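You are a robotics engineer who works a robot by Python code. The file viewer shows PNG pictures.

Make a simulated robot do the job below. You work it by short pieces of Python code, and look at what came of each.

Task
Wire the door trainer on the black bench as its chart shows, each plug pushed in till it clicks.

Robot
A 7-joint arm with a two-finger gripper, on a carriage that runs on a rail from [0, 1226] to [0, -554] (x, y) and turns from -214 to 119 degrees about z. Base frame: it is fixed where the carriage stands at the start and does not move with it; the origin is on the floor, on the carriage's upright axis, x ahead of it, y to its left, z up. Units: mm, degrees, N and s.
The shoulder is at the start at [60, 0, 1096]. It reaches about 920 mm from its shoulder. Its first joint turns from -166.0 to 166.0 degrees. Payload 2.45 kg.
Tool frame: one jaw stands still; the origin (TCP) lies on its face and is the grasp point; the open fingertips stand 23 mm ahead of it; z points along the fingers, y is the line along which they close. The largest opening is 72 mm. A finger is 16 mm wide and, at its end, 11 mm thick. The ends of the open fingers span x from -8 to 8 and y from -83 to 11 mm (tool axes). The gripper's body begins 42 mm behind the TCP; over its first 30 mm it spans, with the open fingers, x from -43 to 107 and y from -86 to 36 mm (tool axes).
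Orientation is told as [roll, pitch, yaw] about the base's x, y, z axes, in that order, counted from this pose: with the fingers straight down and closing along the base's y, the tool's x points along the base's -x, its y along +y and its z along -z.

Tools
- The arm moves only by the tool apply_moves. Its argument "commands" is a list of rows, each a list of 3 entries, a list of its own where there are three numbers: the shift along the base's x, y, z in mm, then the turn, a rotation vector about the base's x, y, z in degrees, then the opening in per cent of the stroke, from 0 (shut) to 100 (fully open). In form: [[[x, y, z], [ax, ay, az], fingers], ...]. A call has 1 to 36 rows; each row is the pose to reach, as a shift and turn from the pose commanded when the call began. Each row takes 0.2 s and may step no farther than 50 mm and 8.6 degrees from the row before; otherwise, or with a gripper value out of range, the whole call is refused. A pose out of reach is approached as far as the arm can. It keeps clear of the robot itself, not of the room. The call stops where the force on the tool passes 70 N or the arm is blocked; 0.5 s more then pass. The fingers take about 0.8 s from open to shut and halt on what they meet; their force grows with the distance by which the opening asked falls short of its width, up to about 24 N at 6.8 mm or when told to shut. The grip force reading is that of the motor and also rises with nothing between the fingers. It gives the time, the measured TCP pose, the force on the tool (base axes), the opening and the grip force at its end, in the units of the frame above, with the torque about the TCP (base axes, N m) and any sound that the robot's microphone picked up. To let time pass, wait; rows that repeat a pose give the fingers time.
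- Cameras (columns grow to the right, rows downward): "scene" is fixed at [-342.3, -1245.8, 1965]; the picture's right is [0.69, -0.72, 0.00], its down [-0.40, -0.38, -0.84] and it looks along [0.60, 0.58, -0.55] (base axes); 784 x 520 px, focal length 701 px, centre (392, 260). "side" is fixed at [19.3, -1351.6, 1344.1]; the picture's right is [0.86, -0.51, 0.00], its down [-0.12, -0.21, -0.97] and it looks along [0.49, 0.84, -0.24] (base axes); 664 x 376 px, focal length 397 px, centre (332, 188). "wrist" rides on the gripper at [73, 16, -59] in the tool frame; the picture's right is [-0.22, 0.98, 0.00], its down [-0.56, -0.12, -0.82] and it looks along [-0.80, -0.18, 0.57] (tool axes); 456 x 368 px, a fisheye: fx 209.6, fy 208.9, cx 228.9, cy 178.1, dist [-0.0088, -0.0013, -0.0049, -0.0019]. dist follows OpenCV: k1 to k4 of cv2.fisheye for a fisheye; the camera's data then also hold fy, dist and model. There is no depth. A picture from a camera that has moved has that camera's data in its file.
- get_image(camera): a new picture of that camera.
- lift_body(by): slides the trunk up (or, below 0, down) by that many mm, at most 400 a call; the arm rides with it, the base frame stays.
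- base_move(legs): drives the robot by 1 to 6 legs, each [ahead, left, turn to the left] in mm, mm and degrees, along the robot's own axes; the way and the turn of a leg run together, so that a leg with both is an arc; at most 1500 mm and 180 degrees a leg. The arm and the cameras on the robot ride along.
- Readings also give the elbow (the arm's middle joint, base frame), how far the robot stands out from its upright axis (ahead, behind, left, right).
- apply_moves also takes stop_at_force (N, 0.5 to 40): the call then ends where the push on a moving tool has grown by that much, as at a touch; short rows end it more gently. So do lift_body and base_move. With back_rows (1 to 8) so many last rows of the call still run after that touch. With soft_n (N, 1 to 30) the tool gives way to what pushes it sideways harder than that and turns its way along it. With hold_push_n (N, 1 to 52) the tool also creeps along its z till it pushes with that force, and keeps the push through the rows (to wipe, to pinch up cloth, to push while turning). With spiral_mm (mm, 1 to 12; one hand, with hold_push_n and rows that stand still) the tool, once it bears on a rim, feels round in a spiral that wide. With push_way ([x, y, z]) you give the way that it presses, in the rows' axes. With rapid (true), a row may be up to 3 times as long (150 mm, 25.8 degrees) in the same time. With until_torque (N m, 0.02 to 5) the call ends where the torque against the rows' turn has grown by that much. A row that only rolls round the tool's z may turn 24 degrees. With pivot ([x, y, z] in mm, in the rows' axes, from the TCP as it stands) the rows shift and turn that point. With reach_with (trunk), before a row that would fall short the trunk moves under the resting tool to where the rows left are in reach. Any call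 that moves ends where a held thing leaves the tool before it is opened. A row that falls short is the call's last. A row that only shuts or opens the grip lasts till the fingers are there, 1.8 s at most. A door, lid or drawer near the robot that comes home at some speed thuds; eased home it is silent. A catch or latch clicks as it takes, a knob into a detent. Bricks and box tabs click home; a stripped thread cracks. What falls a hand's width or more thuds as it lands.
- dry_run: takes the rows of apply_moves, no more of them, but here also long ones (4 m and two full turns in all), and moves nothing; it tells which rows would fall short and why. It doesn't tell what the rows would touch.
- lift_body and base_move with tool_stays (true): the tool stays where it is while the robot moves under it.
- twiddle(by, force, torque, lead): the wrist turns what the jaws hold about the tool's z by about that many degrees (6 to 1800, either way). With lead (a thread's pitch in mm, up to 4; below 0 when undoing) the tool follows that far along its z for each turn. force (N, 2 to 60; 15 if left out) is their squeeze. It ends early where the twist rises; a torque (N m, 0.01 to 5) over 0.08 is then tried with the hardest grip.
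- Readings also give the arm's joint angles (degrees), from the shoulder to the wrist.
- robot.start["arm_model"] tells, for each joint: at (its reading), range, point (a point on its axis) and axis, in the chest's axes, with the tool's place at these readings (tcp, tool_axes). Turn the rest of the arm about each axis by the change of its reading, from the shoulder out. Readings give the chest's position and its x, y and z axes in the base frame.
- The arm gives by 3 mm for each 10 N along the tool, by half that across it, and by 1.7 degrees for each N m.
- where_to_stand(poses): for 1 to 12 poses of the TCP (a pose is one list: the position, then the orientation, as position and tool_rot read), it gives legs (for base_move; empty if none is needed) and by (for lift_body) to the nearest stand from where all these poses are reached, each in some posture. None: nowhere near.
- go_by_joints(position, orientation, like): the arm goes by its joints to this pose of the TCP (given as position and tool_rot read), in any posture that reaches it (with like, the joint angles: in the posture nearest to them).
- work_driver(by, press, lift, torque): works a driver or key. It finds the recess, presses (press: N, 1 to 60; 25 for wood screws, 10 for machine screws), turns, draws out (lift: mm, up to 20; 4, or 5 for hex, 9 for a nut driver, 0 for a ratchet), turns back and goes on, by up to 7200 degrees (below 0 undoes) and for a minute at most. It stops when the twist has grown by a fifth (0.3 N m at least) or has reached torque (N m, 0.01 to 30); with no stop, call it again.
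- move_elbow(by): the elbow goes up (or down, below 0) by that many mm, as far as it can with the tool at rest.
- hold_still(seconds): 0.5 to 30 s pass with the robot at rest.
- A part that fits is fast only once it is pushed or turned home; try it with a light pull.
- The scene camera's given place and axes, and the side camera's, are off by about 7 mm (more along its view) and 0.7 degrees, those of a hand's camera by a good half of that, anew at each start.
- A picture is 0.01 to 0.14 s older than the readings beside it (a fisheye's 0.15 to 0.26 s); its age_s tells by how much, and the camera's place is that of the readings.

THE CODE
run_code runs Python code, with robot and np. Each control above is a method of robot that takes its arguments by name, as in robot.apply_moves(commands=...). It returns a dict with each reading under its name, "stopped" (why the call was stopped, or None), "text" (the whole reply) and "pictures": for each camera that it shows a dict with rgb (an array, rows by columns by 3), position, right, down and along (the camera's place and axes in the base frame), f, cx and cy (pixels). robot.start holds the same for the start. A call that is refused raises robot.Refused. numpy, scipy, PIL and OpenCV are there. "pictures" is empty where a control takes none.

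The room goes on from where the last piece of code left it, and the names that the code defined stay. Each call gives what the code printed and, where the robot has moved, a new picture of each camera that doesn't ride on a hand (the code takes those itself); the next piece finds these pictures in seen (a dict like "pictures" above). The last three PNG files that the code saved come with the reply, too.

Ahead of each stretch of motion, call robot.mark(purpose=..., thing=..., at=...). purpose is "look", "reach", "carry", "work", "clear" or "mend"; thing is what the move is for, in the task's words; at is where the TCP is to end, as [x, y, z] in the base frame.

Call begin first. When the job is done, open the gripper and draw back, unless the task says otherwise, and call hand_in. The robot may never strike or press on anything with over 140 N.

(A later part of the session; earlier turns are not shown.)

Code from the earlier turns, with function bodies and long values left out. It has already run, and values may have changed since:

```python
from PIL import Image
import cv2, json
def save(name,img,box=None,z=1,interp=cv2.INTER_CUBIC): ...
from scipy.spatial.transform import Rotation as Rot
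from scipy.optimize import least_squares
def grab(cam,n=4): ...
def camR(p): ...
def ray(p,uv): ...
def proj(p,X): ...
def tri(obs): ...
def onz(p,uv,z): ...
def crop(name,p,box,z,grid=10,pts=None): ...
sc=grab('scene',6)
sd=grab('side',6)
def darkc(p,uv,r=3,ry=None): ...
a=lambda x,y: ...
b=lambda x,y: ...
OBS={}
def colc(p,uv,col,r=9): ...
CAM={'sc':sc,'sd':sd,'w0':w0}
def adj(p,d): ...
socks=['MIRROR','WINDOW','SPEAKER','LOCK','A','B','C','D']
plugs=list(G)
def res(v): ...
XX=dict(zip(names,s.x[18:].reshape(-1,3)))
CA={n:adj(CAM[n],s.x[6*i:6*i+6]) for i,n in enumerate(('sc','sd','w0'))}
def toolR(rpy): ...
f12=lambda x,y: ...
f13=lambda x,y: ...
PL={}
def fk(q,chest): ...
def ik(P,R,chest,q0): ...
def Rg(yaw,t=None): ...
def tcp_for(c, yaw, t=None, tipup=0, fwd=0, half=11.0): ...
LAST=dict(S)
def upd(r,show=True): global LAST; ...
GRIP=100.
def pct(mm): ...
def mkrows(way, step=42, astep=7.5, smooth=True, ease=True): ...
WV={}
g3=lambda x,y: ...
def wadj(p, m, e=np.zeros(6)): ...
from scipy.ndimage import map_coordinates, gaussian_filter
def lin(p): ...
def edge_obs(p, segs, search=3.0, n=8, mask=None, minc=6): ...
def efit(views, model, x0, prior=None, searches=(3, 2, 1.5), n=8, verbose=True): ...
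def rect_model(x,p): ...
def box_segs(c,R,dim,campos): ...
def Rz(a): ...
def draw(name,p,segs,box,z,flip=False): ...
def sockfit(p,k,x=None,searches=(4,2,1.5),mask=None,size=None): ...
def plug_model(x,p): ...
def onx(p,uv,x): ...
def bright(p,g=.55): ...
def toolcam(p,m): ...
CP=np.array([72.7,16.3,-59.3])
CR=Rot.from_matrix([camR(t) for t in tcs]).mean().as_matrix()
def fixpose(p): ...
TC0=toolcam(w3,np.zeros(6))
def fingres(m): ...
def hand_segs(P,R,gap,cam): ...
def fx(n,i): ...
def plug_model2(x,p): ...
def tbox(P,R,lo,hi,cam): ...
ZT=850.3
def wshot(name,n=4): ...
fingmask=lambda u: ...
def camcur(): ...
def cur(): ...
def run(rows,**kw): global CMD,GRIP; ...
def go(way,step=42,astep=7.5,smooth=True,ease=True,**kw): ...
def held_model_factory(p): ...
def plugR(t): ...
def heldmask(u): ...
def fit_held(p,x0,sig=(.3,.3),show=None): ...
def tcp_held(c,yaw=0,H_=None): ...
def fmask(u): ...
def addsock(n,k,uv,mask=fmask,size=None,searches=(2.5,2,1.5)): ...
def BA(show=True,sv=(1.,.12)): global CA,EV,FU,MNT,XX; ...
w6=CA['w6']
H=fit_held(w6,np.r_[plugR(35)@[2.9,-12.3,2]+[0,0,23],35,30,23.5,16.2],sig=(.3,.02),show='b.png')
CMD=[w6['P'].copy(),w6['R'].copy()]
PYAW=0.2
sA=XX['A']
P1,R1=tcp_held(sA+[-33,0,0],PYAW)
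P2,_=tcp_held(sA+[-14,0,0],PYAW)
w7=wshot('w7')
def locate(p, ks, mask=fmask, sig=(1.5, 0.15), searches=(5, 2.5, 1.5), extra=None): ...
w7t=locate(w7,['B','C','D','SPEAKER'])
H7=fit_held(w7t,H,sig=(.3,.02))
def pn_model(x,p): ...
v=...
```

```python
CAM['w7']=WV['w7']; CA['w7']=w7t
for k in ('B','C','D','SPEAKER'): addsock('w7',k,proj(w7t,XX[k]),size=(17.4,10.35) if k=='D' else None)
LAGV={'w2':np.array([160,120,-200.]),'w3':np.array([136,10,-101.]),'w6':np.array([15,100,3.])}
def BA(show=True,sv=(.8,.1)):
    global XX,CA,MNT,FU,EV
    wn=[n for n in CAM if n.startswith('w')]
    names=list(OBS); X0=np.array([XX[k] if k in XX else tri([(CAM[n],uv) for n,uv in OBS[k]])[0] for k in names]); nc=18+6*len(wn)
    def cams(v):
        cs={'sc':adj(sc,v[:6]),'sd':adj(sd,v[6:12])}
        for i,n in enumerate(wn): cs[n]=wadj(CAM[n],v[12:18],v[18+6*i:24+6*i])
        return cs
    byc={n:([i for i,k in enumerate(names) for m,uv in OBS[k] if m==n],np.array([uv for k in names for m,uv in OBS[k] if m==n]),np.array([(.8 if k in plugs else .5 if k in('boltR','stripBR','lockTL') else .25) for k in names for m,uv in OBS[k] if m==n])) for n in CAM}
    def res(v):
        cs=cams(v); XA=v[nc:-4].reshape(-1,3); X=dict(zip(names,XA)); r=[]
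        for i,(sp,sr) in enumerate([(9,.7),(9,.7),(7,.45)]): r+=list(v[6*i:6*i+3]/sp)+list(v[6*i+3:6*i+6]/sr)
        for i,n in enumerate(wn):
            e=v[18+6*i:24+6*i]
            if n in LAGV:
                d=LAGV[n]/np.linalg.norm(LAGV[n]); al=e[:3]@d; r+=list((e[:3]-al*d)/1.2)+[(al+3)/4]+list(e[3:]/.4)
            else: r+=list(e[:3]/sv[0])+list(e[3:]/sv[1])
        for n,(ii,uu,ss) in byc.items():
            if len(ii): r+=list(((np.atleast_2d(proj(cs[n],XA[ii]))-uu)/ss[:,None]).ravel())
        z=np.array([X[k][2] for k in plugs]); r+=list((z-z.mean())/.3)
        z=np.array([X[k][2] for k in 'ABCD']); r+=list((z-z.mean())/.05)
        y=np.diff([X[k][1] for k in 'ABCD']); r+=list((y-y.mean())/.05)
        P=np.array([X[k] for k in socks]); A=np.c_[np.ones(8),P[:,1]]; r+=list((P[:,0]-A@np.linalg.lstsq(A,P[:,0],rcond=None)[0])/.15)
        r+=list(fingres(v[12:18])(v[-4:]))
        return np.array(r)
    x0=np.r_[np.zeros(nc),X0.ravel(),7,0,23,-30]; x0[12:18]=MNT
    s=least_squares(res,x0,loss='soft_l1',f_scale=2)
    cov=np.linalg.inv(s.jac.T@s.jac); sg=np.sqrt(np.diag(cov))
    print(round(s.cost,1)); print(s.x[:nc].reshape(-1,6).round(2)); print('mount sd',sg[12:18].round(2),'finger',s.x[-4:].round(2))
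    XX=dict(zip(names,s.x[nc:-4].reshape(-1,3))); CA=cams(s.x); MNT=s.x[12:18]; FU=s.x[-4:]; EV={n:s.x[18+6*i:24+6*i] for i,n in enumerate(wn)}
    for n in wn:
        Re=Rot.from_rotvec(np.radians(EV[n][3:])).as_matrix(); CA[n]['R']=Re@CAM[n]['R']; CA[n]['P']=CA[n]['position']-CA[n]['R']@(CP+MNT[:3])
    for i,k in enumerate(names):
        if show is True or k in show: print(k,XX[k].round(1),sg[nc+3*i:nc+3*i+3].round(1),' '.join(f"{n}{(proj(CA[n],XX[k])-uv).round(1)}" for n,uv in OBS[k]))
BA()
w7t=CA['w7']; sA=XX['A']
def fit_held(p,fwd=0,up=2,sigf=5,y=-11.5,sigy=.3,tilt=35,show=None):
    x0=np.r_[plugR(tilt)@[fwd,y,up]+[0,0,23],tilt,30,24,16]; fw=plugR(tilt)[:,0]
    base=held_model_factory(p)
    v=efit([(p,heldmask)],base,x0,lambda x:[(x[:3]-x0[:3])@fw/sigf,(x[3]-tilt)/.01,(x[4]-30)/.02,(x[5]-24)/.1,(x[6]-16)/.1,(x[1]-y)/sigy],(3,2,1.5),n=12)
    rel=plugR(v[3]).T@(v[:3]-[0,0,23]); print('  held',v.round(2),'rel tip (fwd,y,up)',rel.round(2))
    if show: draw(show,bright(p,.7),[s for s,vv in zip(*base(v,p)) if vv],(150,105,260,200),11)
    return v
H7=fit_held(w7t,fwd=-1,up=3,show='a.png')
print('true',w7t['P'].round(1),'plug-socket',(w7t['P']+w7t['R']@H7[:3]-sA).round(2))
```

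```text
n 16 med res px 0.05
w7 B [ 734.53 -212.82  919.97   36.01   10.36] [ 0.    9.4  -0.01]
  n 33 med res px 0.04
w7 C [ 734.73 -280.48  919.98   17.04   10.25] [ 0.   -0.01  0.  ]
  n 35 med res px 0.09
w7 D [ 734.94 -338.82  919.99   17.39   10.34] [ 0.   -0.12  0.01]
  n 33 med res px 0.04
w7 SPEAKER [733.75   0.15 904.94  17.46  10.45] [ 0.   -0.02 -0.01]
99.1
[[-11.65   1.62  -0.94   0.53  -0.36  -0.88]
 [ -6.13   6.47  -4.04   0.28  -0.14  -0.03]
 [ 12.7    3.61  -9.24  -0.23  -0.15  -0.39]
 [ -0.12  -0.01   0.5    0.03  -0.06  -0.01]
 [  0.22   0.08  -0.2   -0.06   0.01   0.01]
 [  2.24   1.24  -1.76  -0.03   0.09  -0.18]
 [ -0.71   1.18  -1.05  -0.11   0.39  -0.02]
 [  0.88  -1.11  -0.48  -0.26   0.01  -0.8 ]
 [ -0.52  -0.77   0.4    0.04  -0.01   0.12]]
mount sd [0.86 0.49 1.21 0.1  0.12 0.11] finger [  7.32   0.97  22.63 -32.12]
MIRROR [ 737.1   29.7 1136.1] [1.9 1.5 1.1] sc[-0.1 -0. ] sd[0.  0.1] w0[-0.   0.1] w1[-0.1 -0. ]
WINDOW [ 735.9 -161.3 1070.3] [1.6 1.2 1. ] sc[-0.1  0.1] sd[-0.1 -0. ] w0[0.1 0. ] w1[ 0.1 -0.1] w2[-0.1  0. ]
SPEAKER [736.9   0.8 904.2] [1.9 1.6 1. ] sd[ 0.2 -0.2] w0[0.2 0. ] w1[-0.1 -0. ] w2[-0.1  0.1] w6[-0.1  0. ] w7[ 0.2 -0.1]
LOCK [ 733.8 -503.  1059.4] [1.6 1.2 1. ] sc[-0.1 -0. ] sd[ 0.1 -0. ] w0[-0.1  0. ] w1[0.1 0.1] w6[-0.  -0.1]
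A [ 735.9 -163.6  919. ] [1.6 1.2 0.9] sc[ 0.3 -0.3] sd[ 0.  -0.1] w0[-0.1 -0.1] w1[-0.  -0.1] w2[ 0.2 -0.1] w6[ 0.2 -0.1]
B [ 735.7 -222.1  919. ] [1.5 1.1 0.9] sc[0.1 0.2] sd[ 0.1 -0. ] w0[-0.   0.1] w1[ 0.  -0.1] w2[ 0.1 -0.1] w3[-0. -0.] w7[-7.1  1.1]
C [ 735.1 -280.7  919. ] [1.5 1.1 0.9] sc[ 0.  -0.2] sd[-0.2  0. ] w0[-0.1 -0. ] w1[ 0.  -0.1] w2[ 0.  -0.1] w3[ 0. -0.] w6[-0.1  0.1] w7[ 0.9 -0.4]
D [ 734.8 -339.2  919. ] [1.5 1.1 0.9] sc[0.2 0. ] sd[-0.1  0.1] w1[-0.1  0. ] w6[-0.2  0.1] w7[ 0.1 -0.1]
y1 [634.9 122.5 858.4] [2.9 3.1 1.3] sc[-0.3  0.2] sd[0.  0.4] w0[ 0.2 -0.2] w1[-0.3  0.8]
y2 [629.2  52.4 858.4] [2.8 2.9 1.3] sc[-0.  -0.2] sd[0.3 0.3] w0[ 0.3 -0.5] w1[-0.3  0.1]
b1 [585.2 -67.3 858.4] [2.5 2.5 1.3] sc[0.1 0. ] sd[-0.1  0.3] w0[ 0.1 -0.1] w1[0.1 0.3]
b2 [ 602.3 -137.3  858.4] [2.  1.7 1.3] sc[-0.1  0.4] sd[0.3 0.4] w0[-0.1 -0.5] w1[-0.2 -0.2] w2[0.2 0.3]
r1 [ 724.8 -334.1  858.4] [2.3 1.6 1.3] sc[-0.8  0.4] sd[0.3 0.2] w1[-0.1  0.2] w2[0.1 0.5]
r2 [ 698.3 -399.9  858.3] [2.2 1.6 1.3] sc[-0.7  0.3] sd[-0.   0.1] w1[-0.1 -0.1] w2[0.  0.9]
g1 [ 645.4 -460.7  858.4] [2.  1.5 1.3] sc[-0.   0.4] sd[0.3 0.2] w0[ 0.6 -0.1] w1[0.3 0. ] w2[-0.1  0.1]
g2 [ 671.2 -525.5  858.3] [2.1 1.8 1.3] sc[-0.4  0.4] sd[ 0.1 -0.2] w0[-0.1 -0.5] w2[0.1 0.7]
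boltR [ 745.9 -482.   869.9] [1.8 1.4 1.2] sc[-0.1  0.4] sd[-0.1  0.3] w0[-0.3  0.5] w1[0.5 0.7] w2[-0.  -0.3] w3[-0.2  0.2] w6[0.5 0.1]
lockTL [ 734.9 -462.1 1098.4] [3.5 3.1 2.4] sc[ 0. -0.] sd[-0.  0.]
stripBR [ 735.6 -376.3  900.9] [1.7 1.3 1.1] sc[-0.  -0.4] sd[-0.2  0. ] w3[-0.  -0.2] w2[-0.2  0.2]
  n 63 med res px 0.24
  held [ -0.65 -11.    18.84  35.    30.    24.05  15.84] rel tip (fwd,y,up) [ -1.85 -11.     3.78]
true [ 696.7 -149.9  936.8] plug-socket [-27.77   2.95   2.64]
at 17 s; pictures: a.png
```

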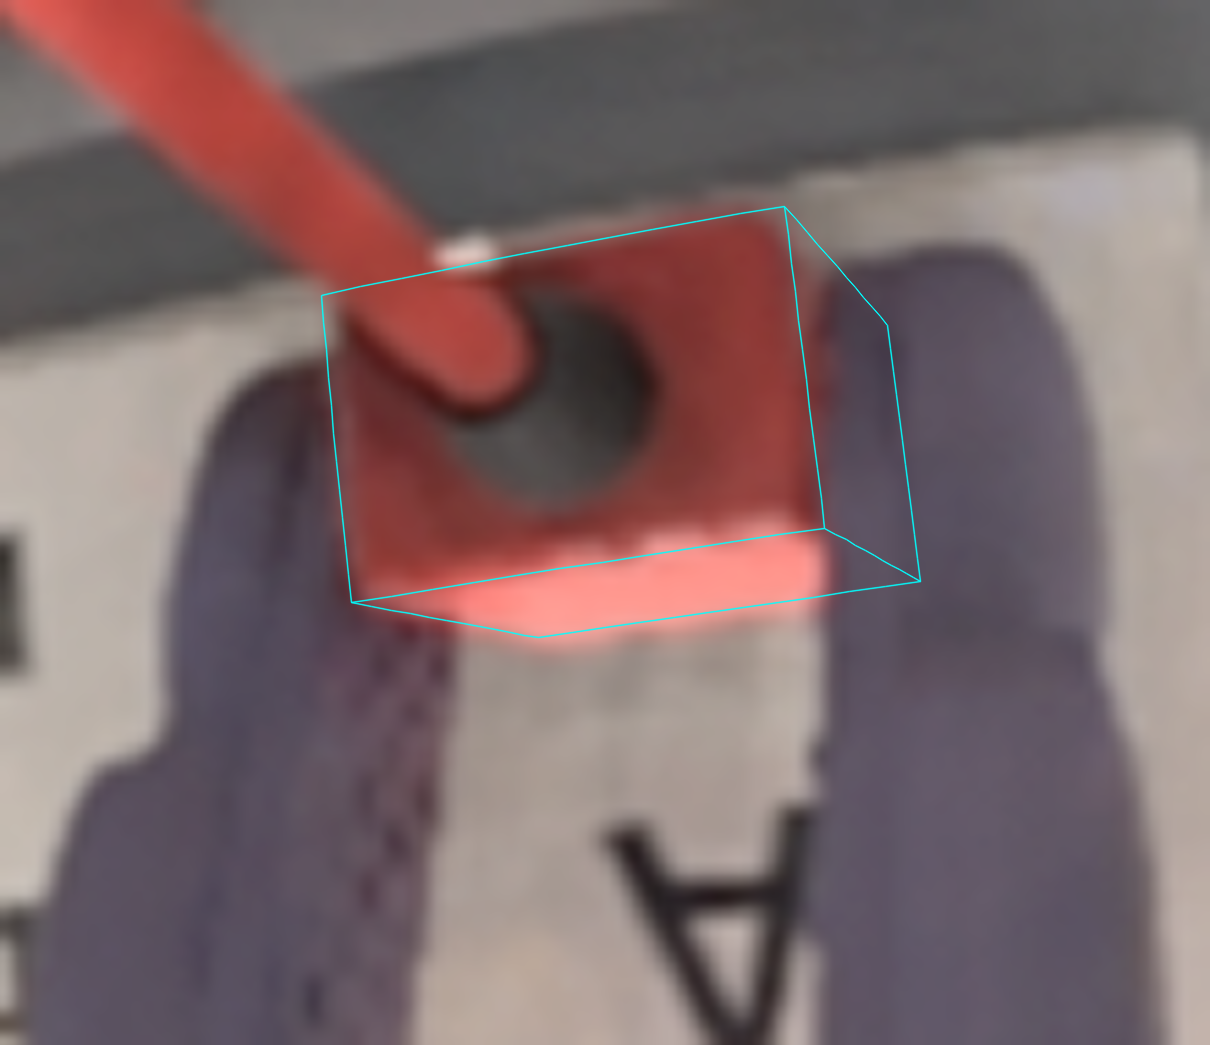

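```python
MK=np.zeros((368,456),np.uint8)
cv2.fillPoly(MK,[np.array([(180,131),(168,138),(163,148),(162,169),(153,175),(150,205),(142,236),(185,236),(193,165),(222,165),(221,236),(260,236),(258,190),(252,160),(250,135),(243,124),(226,124),(220,119),(180,127)])],1)
MK[232:,60:305]=1
def fmask(u): return MK[int(round(u[1])),int(round(u[0]))]>0
CA['w7']=w7t=locate(w7,['C','D','SPEAKER'],mask=fmask)
addsock('w7','B',np.array([143.3,160.8]),mask=fmask)
BA(socks+plugs)
w7t=CA['w7']; sA=XX['A']
def boot_fit(p,uv0=(199.8,141.)):
    im=lin(p); x=np.array([*uv0,9.9])
    for sr in(3,2,1.5):
        pts=[]
        for a in np.radians(np.arange(-65,150,6)):
            nr=np.array([np.cos(a),np.sin(a)]); s=np.arange(-sr-.5,sr+.51,.1); Q=x[:2]+(x[2]+s)[:,None]*nr
            pr=np.array([map_coordinates(im[...,c],[Q[:,1],Q[:,0]],order=1) for c in range(3)]).T
            ch=pr.max(1)-pr.min(1); g=ch[10:]-ch[:-10]; j=g.argmax()
            w=np.clip(g-.5*g[j],0,None)
            if g[j]>4: pts.append(x[:2]+(x[2]+(w*s[5:-5]).sum()/w.sum())*nr)
        pts=np.array(pts); s_=least_squares(lambda x:(np.linalg.norm(pts-x[:2],axis=1)-x[2])/.3,x,loss='cauchy'); x=s_.x
    return x,len(pts),np.median(np.abs(s_.fun))*.3
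for n in('w5','w6','w7'): print(n,boot_fit(WV[n]))
tc=adj(TC0,MNT); b,_,_=boot_fit(WV['w7']); d=ray(tc,b[:2]); 
for y in(-11,-11.5,-12,-12.5):
    X=tc['position']+d*(y-tc['position'][1])/d[1]; rel=plugR(35).T@(X-[0,0,23])+[15,0,0]; print(y,rel.round(2),'boot r mm',(b[2]/209.6*np.linalg.norm(X-tc['position'])).round(2), 'plug-socket',(w7t['P']+w7t['R']@(X+plugR(35)[:,0]*15)-sA).round(2))
```

```text
locate [ 0.39  2.62  0.24  0.17 -0.01 -0.39] {'C': (32, 0.07), 'D': (32, 0.1), 'SPEAKER': (32, 0.08)}
  n 33 med res px 0.03
w7 B [ 735.67 -222.5   919.04   17.49   10.35] [-0.   -0.37  0.08]
26.3
[[-8.91 -0.22 -0.79  0.39 -0.44 -0.69]
 [-1.86  3.45 -3.87  0.21 -0.21  0.19]
 [12.35  3.73 -8.4  -0.   -0.22 -0.36]
 [-0.04  0.15  0.29  0.02 -0.03  0.04]
 [ 0.13  0.17 -0.03 -0.03 -0.01  0.04]
 [ 1.74 -0.05 -1.03 -0.02  0.11 -0.03]
 [-0.78  0.06 -0.76 -0.03  0.26  0.01]
 [ 0.08 -4.45 -0.11 -0.15  0.03 -0.33]
 [-0.6  -0.03  0.25  0.01 -0.01 -0.01]]
mount sd [0.85 0.49 1.18 0.09 0.12 0.11] finger [  7.28   0.89  22.66 -31.72]
MIRROR [ 735.2   27.6 1135.7] [1.8 1.3 1.1] sc[-0.1  0. ] sd[-0.   0.1] w0[-0.   0.1] w1[-0.   0.1]
WINDOW [ 735.2 -162.7 1070. ] [1.6 1.  0.9] sc[-0.1  0.1] sd[-0.1  0. ] w0[0.1 0. ] w1[ 0.1 -0.1] w2[-0.1  0.1]
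SPEAKER [735.2  -2.1 904.1] [1.8 1.3 1. ] sd[ 0.2 -0.2] w0[ 0.2 -0.1] w1[-0.  -0.1] w2[-0. -0.] w6[-0.1 -0. ] w7[0. 0.]
LOCK [ 735.2 -503.7 1059.5] [1.6 1.1 1. ] sc[-0. -0.] sd[ 0.2 -0. ] w0[0. 0.] w1[0.1 0.1] w6[ 0.  -0.1]
A [ 735.1 -165.8  919.2] [1.6 1.  0.9] sc[ 0.4 -0.3] sd[ 0.1 -0.2] w0[-0.1 -0.1] w1[-0.1 -0.1] w2[ 0.  -0.1] w6[0.1 0. ]
B [ 735.2 -224.   919.2] [1.5 0.9 0.9] sc[0.  0.2] sd[ 0.1 -0. ] w0[-0.   0.1] w1[-0.  -0.1] w2[-0.  -0.1] w3[0. 0.] w7[-0.  0.]
C [ 735.2 -282.2  919.2] [1.5 1.  0.9] sc[ 0.  -0.2] sd[-0.2 -0. ] w0[-0.1 -0. ] w1[ 0.  -0.1] w2[ 0.1 -0.1] w3[-0. -0.] w6[0. 0.] w7[-0.  0.]
D [ 735.2 -340.3  919.2] [1.5 1.  0.9] sc[ 0.1 -0. ] sd[-0.1  0. ] w1[-0.  0.] w6[-0.1  0. ] w7[-0. -0.]
y1 [632.8 118.4 858.8] [2.9 3.  1.3] sc[-0.2  0.2] sd[0.  0.3] w0[ 0.1 -0.3] w1[-0.2  0.8]
y2 [627.4  48.7 858.8] [2.7 2.7 1.3] sc[-0.  -0.2] sd[0.3 0.3] w0[ 0.2 -0.5] w1[-0.2  0. ]
b1 [584.1 -70.5 858.8] [2.4 2.3 1.3] sc[ 0.1 -0.1] sd[-0.1  0.2] w0[-0.  -0.1] w1[0.1 0.2]
b2 [ 601.7 -139.9  858.8] [1.9 1.6 1.3] sc[-0.2  0.2] sd[0.3 0.3] w0[-0.2 -0.5] w1[-0.3 -0.1] w2[0.2 0.2]
r1 [ 724.9 -335.9  858.8] [2.3 1.5 1.3] sc[-0.8  0.4] sd[0.2 0.1] w1[-0.2  0.2] w2[0.1 0.5]
r2 [ 698.7 -401.7  858.8] [2.2 1.5 1.3] sc[-0.7  0.4] sd[-0.1  0. ] w1[-0.2 -0.1] w2[0.1 0.9]
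g1 [ 646.  -462.7  858.9] [1.9 1.4 1.3] sc[-0.   0.5] sd[0.2 0.2] w0[ 0.6 -0.1] w1[0.1 0. ] w2[-0.   0.1]
g2 [ 671.9 -527.5  858.8] [2.1 1.7 1.3] sc[-0.4  0.5] sd[ 0.1 -0.2] w0[-0.1 -0.5] w2[0.2 0.6]
w5 (array([199.71690417, 140.92438849,   9.92991728]), 36, np.float64(0.11048567577353996))
w6 (array([199.73314371, 141.03367939,   9.94657854]), 29, np.float64(0.1489721207645509))
w7 (array([199.59062831, 140.78537225,   9.93179084]), 36, np.float64(0.06732885077920692))
-11 [ -3.7  -11.     3.65] boot r mm 5.2 plug-socket [-29.03   5.61   2.15]
-11.5 [ -2.04 -11.5    3.29] boot r mm 5.28 plug-socket [-27.37   5.13   1.79]
-12 [ -0.39 -12.     2.94] boot r mm 5.37 plug-socket [-25.7    4.64   1.44]
-12.5 [  1.27 -12.5    2.59] boot r mm 5.45 plug-socket [-24.04   4.15   1.08]
at 17 s; pictures: none, as the robot has not moved
```

```python
PYAW=0.0
def held_from_boot(p,gap=None,tilt=35):
    b,n,e=boot_fit(p); tc=adj(TC0,MNT); d=ray(tc,b[:2]); y=-(gap or 23.0)/2
    X=tc['position']+d*(y-tc['position'][1])/d[1]+plugR(tilt)[:,0]*15
    print('  boot',b.round(2),n,round(e,2),'rel tip',(plugR(tilt).T@(X-[0,0,23])).round(2))
    return np.r_[X,tilt,30,24,16]
H=held_from_boot(WV['w7'])
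CMD=[w7t['P'].copy(),w7t['R'].copy()]
print(Rot.from_matrix(CMD[1]@np.diag([-1,1,-1])).as_euler('xyz',degrees=True))
robot.mark(purpose='mend',thing='red plug into socket A',at=tcp_held(sA+[-15,0,0])[0].round(0).tolist())
go([(tcp_held(sA+[-30,2.5,.9])[0],Rg(0),0),(*tcp_held(sA+[-30,0,0]),0)],step=3.5,smooth=False,ease=False)
robot.mark(purpose='work',thing='red plug into socket A',at=tcp_held(sA+[-15,0,0])[0].round(0).tolist())
r=go([(*tcp_held(sA+[-14,0,0]),0)],step=2.5,ease=False,stop_at_force=6)
w8=wshot('w8'); w8t=locate(w8,['B','C','D','SPEAKER'],mask=fmask); H8=held_from_boot(w8)
print('plug-socket',(w8t['P']+w8t['R']@H8[:3]-sA).round(2))
crop('a.png',bright(w8,.8),(120,80,330,240),6,10)
crop('b.png',grab('side',3),(300,180,370,240),14,10)
```

```text
boot [199.59 140.79   9.93] 36 0.07 rel tip [ -2.04 -11.5    3.29]
[  0.42783713 -34.96229469   0.12469157]
t 17.3 pos [694.6, -155.0, 936.4] rot [-0.1, -35.2, -0.1] F [-0.7, -0.2, -0.4] T [0.0, 0.01, -0.03] gap 23.0 gf 23.6 q [-24.0, 37.0, -23.0, 96.0, 26.0, 19.0, -22.0] chest [-1.2, -231.3, 955.5] | stopped: None
    ["joints allow a turn about the tool's z of: [240.0, -220.0]"]
    cmd [ 694.  -154.3  934.7] read-cmd [ 0.6 -0.7  1.7] [-0.08 -0.2  -0.16] cam-cmd [-0.9 -0.1 -0.5] [ 0.06 -0.06 -0.09]
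t 19.1 pos [702.7, -154.4, 935.2] rot [-0.1, -34.9, -0.3] F [1.7, 0.3, 0.0] T [0.03, -0.07, 0.04] gap 23.0 gf 24.0 q [-23.0, 38.0, -23.0, 94.0, 25.0, 21.0, -22.0] chest [-1.1, -231.2, 955.5] | stopped: stopped in row 6: the force on the tool changed by as much as was asked; the commanded pose now lies on the row's line, as far along as the tool got
    ["joints allow a turn about the tool's z of: [240.0, -220.0]", "stopped in row 6: the force on the tool changed by as much as was asked; the commanded pose now lies on the row's line, as far along as the tool got"]
    cmd [ 710.  -154.3  934.7] read-cmd [-7.3 -0.1  0.5] [-0.08  0.1  -0.36] cam-cmd [-8.4  0.1  0.8] [-0.07  0.1  -0.16]
  locate [ 1.45  0.5  -1.4   0.01  0.02 -0.1 ] {'B': (32, 0.05), 'C': (32, 0.09), 'D': (32, 0.08), 'SPEAKER': (32, 0.09)}
  boot [199.47 140.73   9.99] 36 0.1 rel tip [ -2.25 -11.5    3.3 ]
plug-socket [-21.26   0.32  -0.6 ]
at 19 s; pictures: scene, side, a.png, b.png
```

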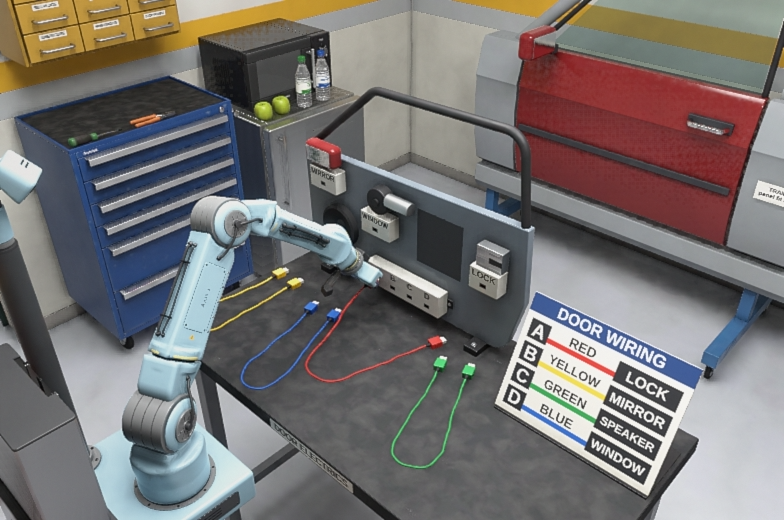

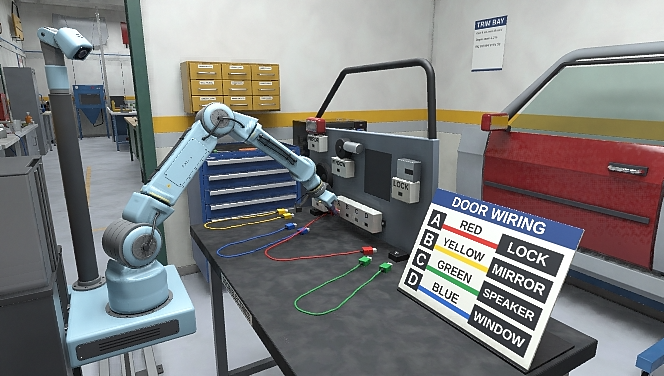

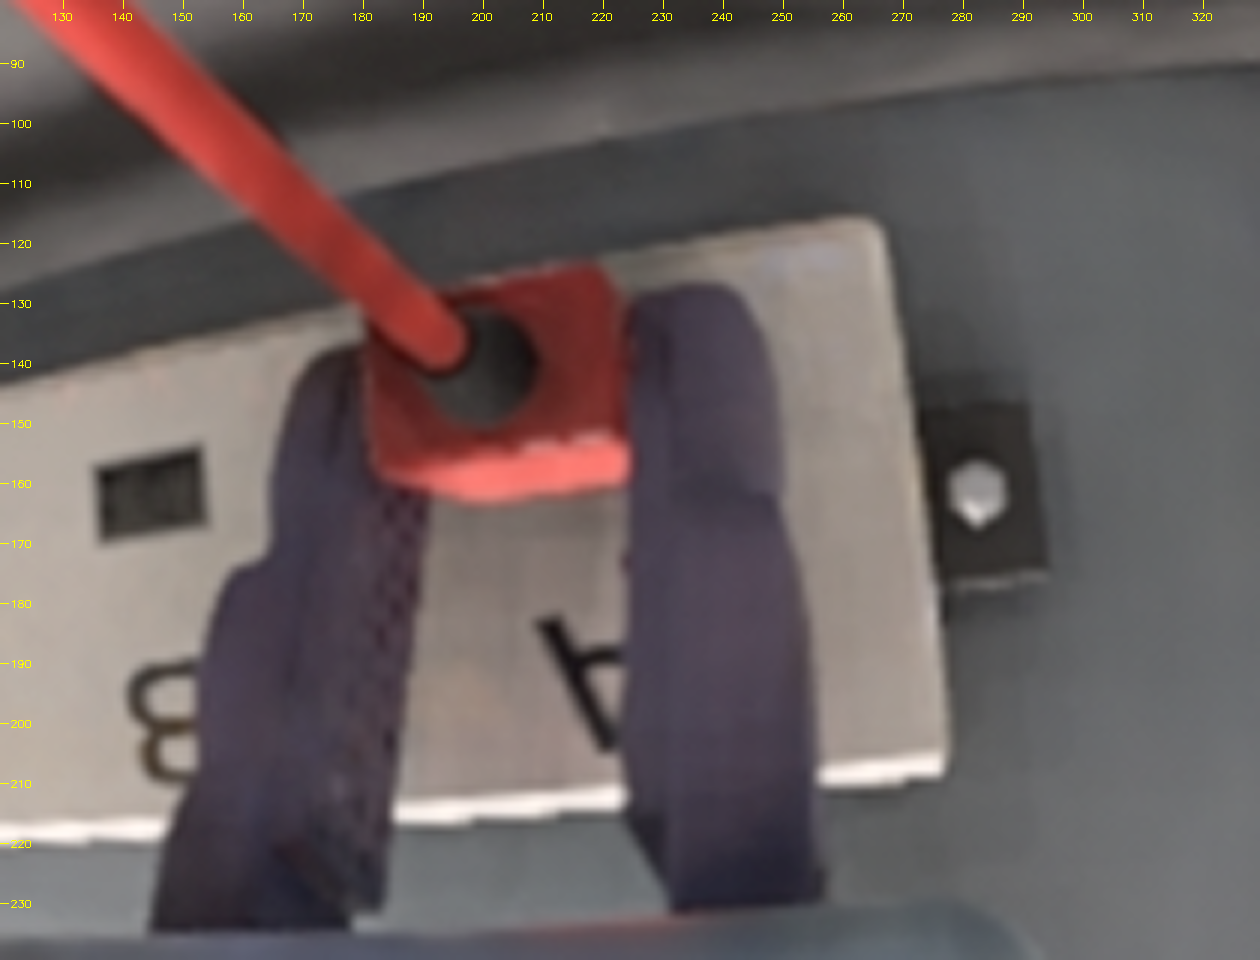

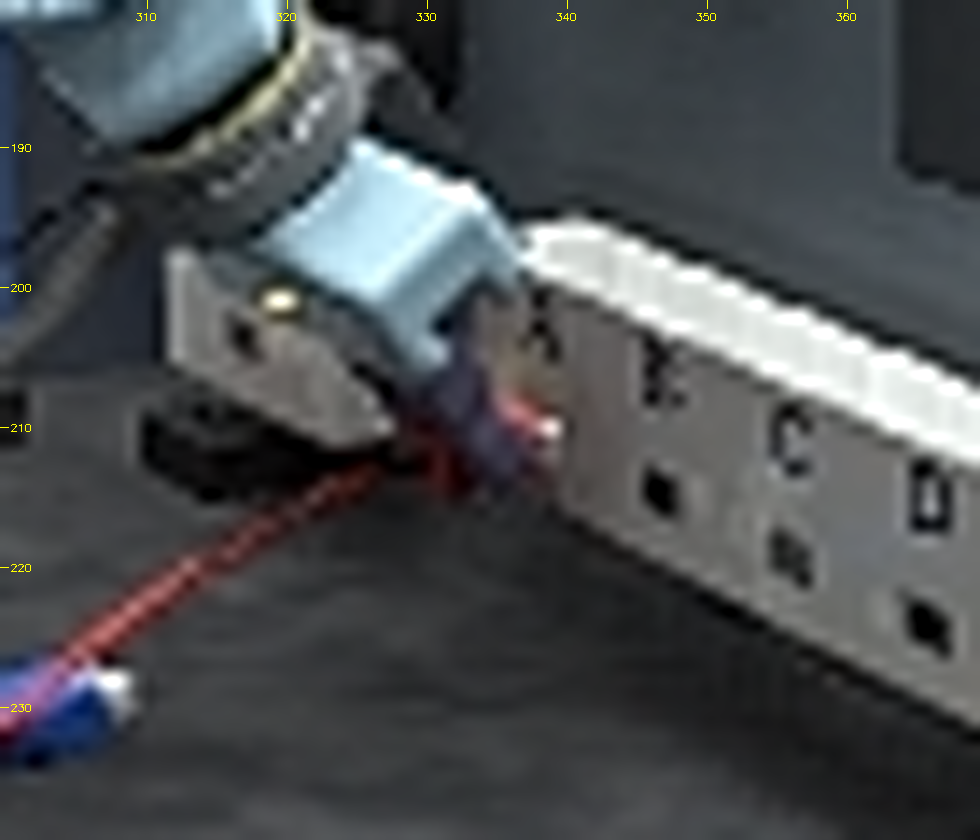

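```python
rows=[[[1.5*i,0,0],[0,0,0],0] for i in range(1,8)]
r=run(rows,stop_at_force=22)
w9=wshot('w9'); w9t=locate(w9,['B','C','D','SPEAKER'],mask=fmask); H9=held_from_boot(w9)
print('plug-socket',(w9t['P']+w9t['R']@H9[:3]-sA).round(2))
crop('a.png',bright(w9,.8),(120,80,330,240),6,10)
crop('b.png',grab('side',3),(300,180,370,240),14,10)
```

```text
t 20.7 pos [707.7, -154.4, 935.4] rot [0.1, -34.3, -0.2] F [-13.3, -0.1, 1.8] T [-0.07, 0.2, -0.17] gap 23.0 gf 24.0 q [-23.0, 39.0, -24.0, 92.0, 24.0, 23.0, -22.0] chest [0.1, -231.3, 955.2] | stopped: None
    ["joints allow a turn about the tool's z of: [240.0, -220.0]", 'heard: snap']
    cmd [ 712.7 -154.3  935.4] read-cmd [-5.  -0.1  0. ] [0.16 0.6  0.12] cam-cmd [-4.2  0.6 -1. ] [0.11 0.66 0.11]
  locate [-1.02  0.26  0.21 -0.04  0.   -0.16] {'B': (32, 0.06), 'C': (32, 0.09), 'D': (32, 0.1), 'SPEAKER': (32, 0.08)}
  boot [199.44 140.67   9.94] 36 0.09 rel tip [ -2.29 -11.5    3.27]
plug-socket [-17.16   0.49  -0.3 ]
at 21 s; pictures: scene, side, a.png, b.png
```

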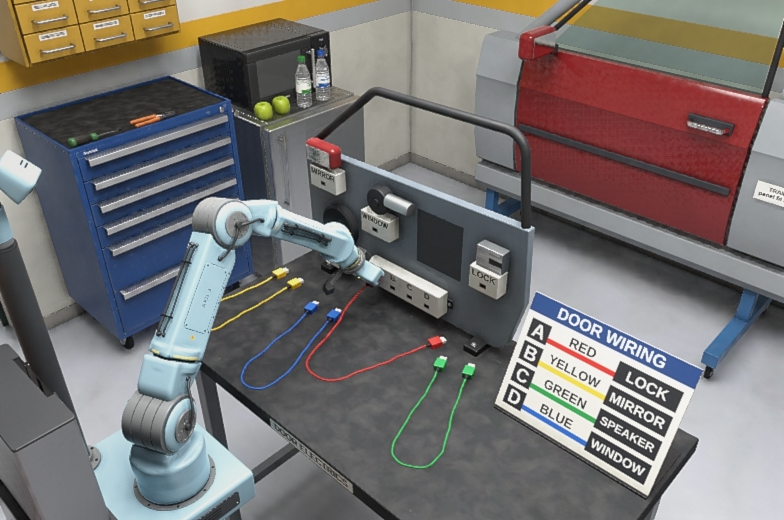

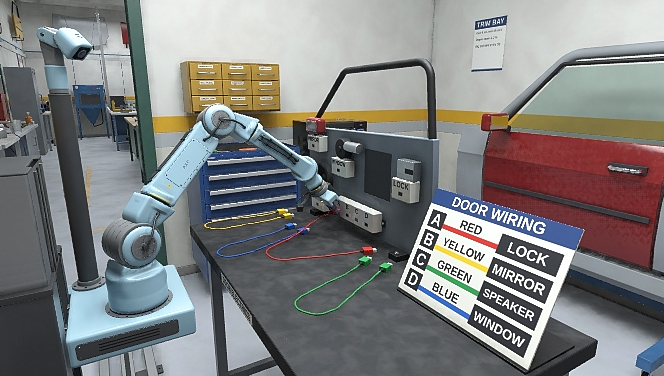

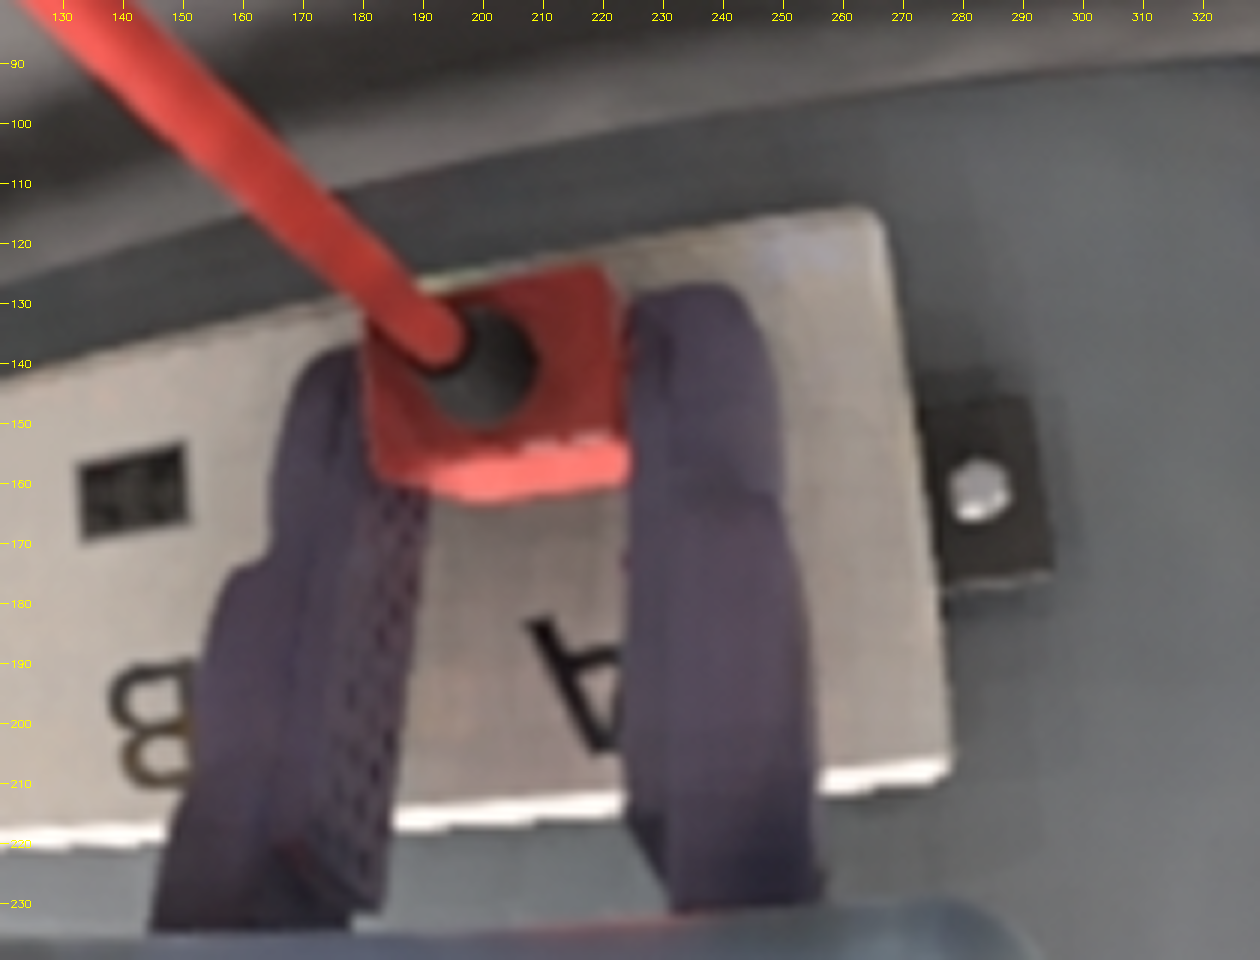

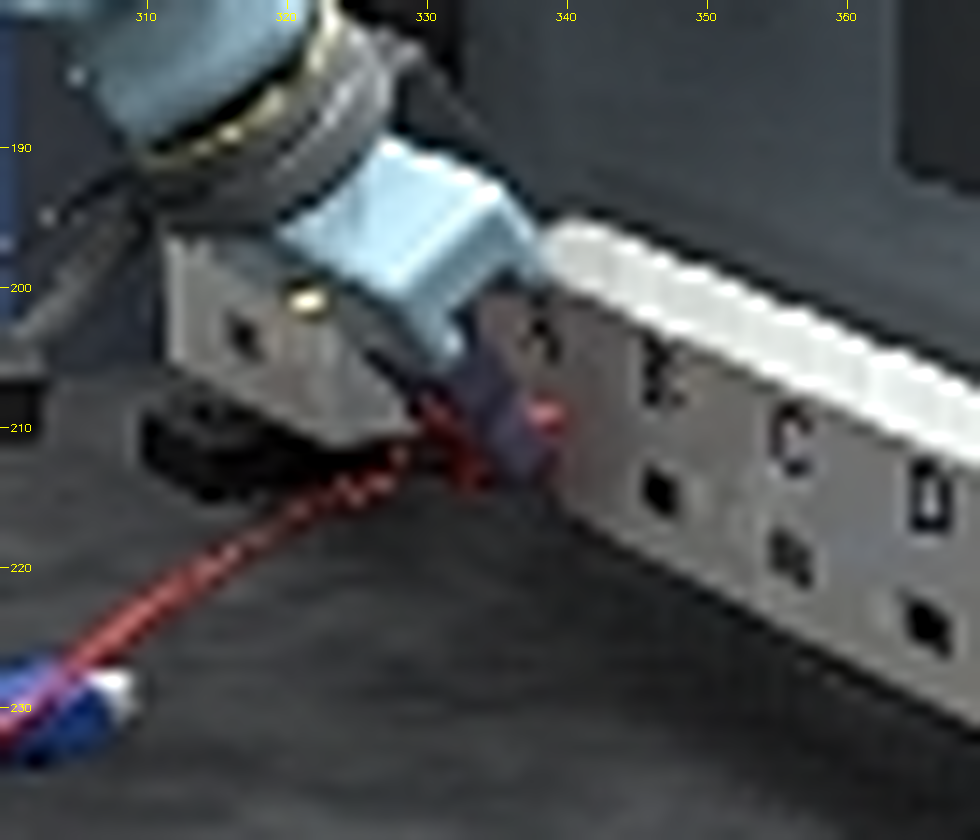

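```python
from scipy.ndimage import distance_transform_edt
from scipy.interpolate import splprep, splev
def fixed(n=3):
    a=dict(CA['sc'],rgb=grab('scene',n)['rgb']); b=dict(CA['sd'],rgb=grab('side',n)['rgb'])
    a.pop('lin',None); b.pop('lin',None); return a,b
def cmask(p,col):
    h=cv2.cvtColor(p['rgb'],cv2.COLOR_RGB2HSV).astype(int)
    hc={'r':0,'y':27,'g':68,'b':108}[col]; dh=np.abs((h[...,0]-hc+90)%180-90)
    return (dh<12)&(h[...,1]>70)&(h[...,2]>85)
def cable_pts(a,b,col,zmax=1150,box=((300,735),(-700,200))):
    ma,mb=cmask(a,col),cmask(b,col); db=distance_transform_edt(~mb); da=distance_transform_edt(ma)
    vv,uu=np.nonzero(ma); out=[]
    zs=np.arange(ZT+1,zmax,1.)
    for u,v in zip(uu,vv):
        d=ray(a,(u,v)); X=a['position']+((zs-a['position'][2])/d[2])[:,None]*d
        ok=(X[:,0]>box[0][0])&(X[:,0]<box[0][1])&(X[:,1]>box[1][0])&(X[:,1]<box[1][1])
        if ok.sum()<2: continue
        X=X[ok]; U=proj(b,X); dd=map_coordinates(db,[U[:,1],U[:,0]],order=1,cval=99)
        hit=np.nonzero(dd<.45)[0]
        if len(hit):
            for grp in np.split(hit,np.nonzero(np.diff(hit)>1)[0]+1): out.append(X[grp].mean(0))
    return np.array(out)
def topview(name,a,b,cols='rgby',marks=()):
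    s=1.3; img=np.full((int(520*s),int(950*s),3),40,np.uint8); side=np.full((int(330*s),int(950*s),3),25,np.uint8)
    px=lambda X:(int((200-X[1])*s),int((790-X[0])*s)); pz=lambda X:(int((200-X[1])*s),int((1170-X[2])*s))
    for x in range(300,800,50): cv2.line(img,px([x,200]),px([x,-750]),(70,70,70),1); cv2.putText(img,str(x),px([x,200]),0,.4,(200,200,200))
    for y in range(-700,200,50): cv2.line(img,px([790,y]),px([270,y]),(70,70,70),1); cv2.putText(img,str(y),px([775,y]),0,.4,(200,200,200))
    for z in range(850,1170,50): cv2.line(side,pz([0,200,z]),pz([0,-750,z]),(70,70,70),1); cv2.putText(side,str(z),pz([0,200,z]),0,.4,(200,200,200))
    out={}
    for c in cols:
        P=cable_pts(a,b,c); out[c]=P
        for X in P:
            k={'r':(255,60,60),'g':(60,230,60),'b':(80,130,255),'y':(255,230,40)}[c]
            cv2.circle(img,px(X),1,k,-1); cv2.circle(side,pz(X),1,k,-1)
    for k in socks: cv2.putText(img,k[:2],px(XX[k]+[5,6,0]),0,.45,(255,255,255)); cv2.circle(side,pz(XX[k]),4,(255,255,255),1)
    for X in marks: cv2.circle(img,px(X),3,(0,255,255),1)
    Image.fromarray(np.vstack([img,side])).save(name); return out
fa,fb=fixed()
CB=topview('a.png',fa,fb)
crop('b.png',fa,(280,260,400,390),9,10)
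P=CB['r']
for x in range(520,700,20):
    m=(np.abs(P[:,0]-x)<4)&(P[:,1]>-260)
    if m.any(): print(x,np.median(P[m],0).round(0),m.sum())
```

```text
520 [ 520. -198.  863.] 10
540 [ 540. -193.  866.] 10
560 [ 559. -192.  874.] 9
600 [ 601. -178.  889.] 10
620 [ 620. -173.  898.] 11
640 [ 640. -168.  900.] 7
660 [ 660. -175.  914.] 1
680 [ 681. -167.  912.] 2
at 21 s; pictures: a.png, b.png
```

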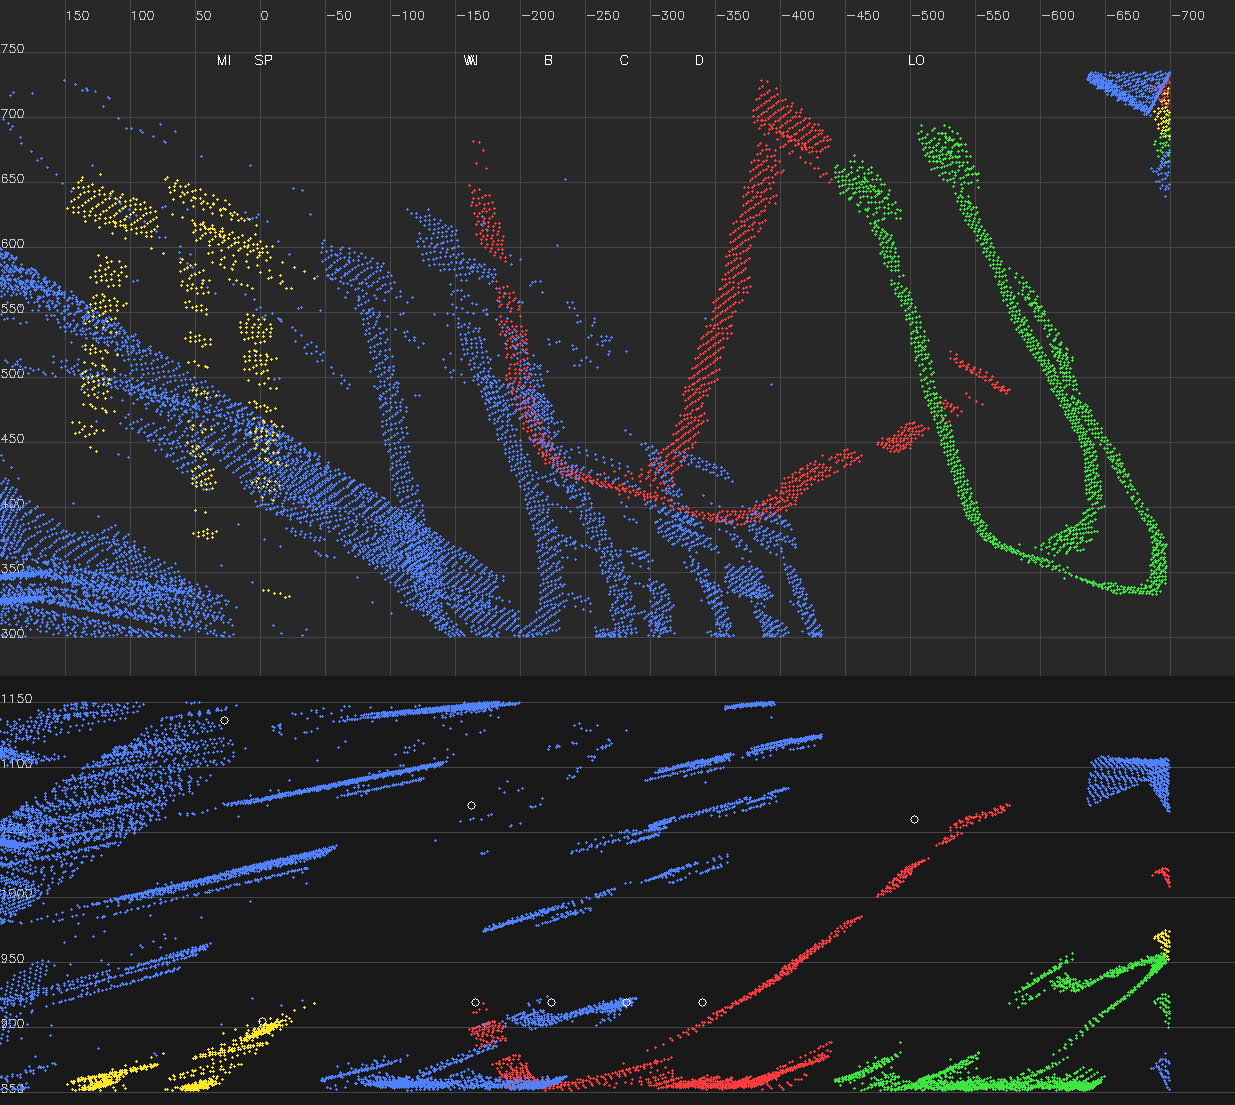

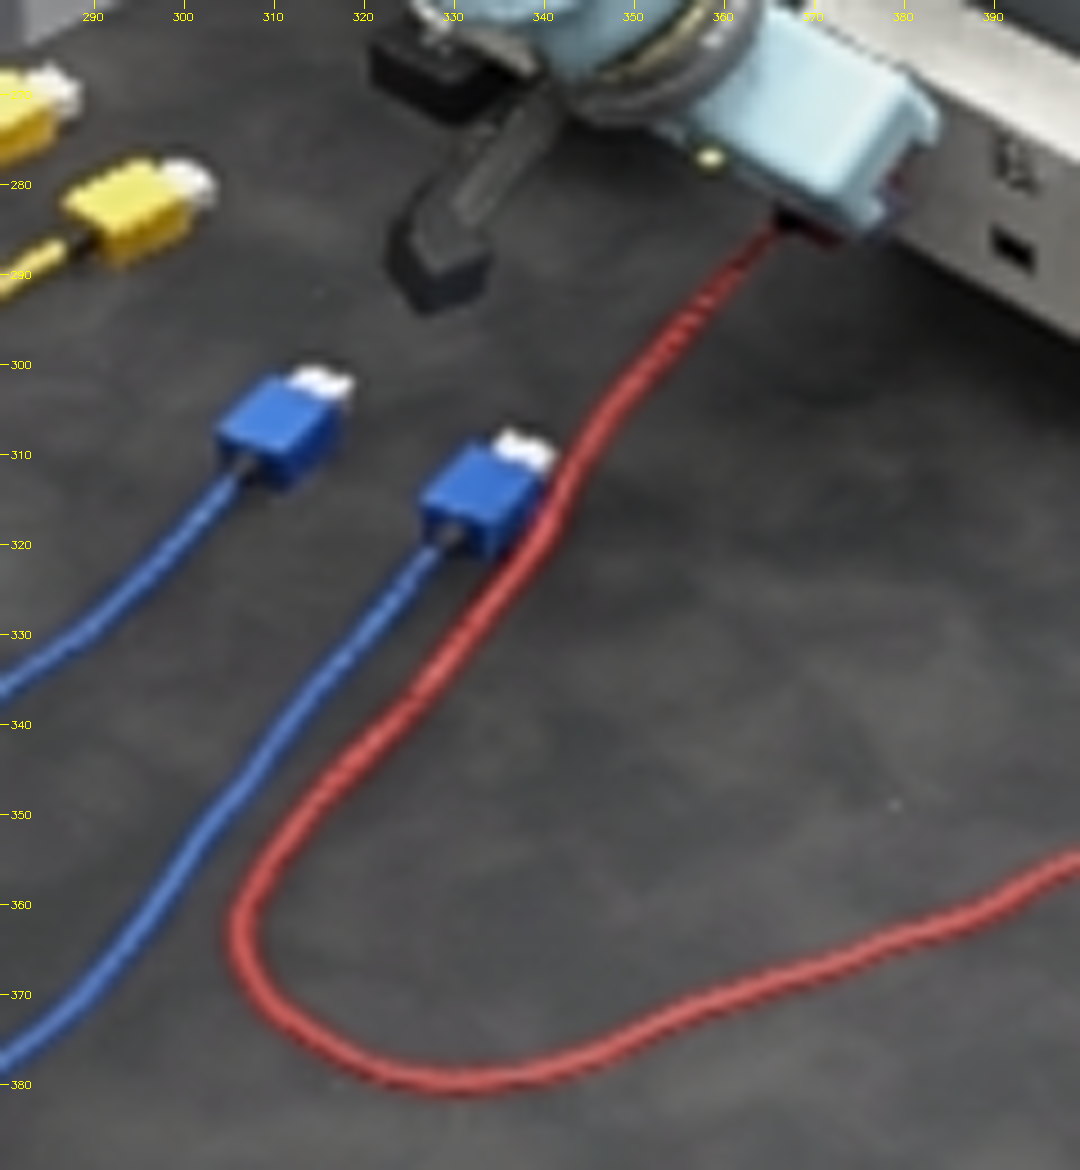

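```python
ZP=858.4; ZT=850.4; TIPUP=-2.4
def sample(way,start,step=42,astep=7.5,smooth=True,head=(.5,),tail=(.65,.33,.1)):
    # absolute poses along a rounded path; head/tail are speed weights of the first/last rows
    P0,R0,g0=start; K=[start]+list(way)
    V=np.c_[np.array([k[0] for k in K],float),np.degrees([Rot.from_matrix(k[1]@R0.T).as_rotvec() for k in K]),[k[2] for k in K]]
    if smooth and len(V)>2:
        for it in range(4):
            N=[V[0]]
            for i in range(len(V)-1):
                if i>0: N.append(.75*V[i]+.25*V[i+1])
                if i<len(V)-2: N.append(.25*V[i]+.75*V[i+1])
            N.append(V[-1]); V=np.array(N)
    d=np.diff(V,axis=0); L=np.maximum(np.maximum(np.linalg.norm(d[:,:3],axis=1)/step,np.linalg.norm(d[:,3:6],axis=1)/astep),1e-6)
    s=np.r_[0,np.cumsum(L)]; T=s[-1]
    m=max(0,int(np.ceil(T-sum(head)-sum(tail)))); wv=np.r_[head,np.ones(m),tail]; u=np.cumsum(wv)/wv.sum()*T
    O=np.array([np.interp(u,s,V[:,j]) for j in range(7)]).T
    return [(o[:3],Rot.from_rotvec(np.radians(o[3:6])).as_matrix()@R0,float(o[6])) for o in O]
def here(): return (CMD[0].copy(),CMD[1].copy(),GRIP)
def torows(ps): return [[(p-CMD[0]).round(2).tolist(),np.degrees(Rot.from_matrix(R@CMD[1].T).as_rotvec()).round(3).tolist(),round(g,1)] for p,R,g in ps]
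def play(ps,**kw): return run(torows(ps),**kw)
def view(name,n=4):
    # hand picture with the tool pose fused from the command and the two readings
    p=fixpose(grab('wrist',n)); WV[name]=p
    P=.6*CMD[0]+.2*p['P']+.2*np.array(LAST['position']); R=Rot.from_matrix([CMD[1],p['R'],toolR(LAST['tool_rot'])]).mean([.4,.35,.25]).as_matrix()
    q=dict(p); q['P'],q['R']=P,R; q['position']=P+R@CP
    for k,ax in zip(('right','down','along'),CR): q[k]=R@ax
    return wadj(q,MNT)
def release(unload=4.5,gap=33):
    P,R,_=here(); P=P-[unload,0,0]
    return [(P,R,0),(P,R,pct(gap)),(P+[-2,2.5,3],R,pct(gap))]
def hover(c,yaw,back=45,gap=33):
    R=Rg(yaw); return (tcp_for([c[0],c[1],ZP],yaw,tipup=TIPUP,half=14.5)-R[:,2]*back,R,pct(gap))
# the commanded pose in the fitted frame: start of the last push plus its rows
CMD=[w8t['P']+[10.5,0,0],w8t['R'].copy()]
robot.mark(purpose='clear',thing='red plug in socket A',at=(CMD[0]+[-40,0,50]).round(0).tolist())
ps=release(); P,R,g=ps[-1]
hv=hover(XX['g1'],21.5)
way=[(P-R[:,2]*60,R,g),(np.array([630,-310,1000.]),Rg(8),g),(hv[0]-hv[1][:,2]*35,hv[1],g),hv]
ps+=sample(way,ps[-1]); ps.append(ps[-1])
print(len(ps),robot.dry_run(commands=torows(ps))['text'])
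robot.mark(purpose='reach',thing='green plug for socket C',at=hover(XX['g1'],21.5,0)[0].round(0).tolist())
play(ps)
w10=view('w10')
crop('a.png',bright(w10,.8),(0,0,456,368),3,20)
```

```text
17 every row is in reach
t 24.5 pos [603.7, -463.8, 912.2] rot [0.2, -35.1, 21.5] F [-0.2, 0.2, 0.0] T [-0.03, 0.01, 0.0] gap 32.9 gf 0.0 q [39.0, 36.0, 11.0, 100.0, 36.0, 35.0, -98.0] chest [0.1, -232.0, 956.1] | stopped: None
    ["joints allow a turn about the tool's z of: [310.0, -150.0]"]
    cmd [ 604.4 -463.5  911.7] read-cmd [-0.7 -0.3  0.5] [ 0.19 -0.03  0.11] cam-cmd [-2.1 -0.7  0.4] [ 0.08 -0.05  0.19]
at 25 s; pictures: scene, side, a.png
```

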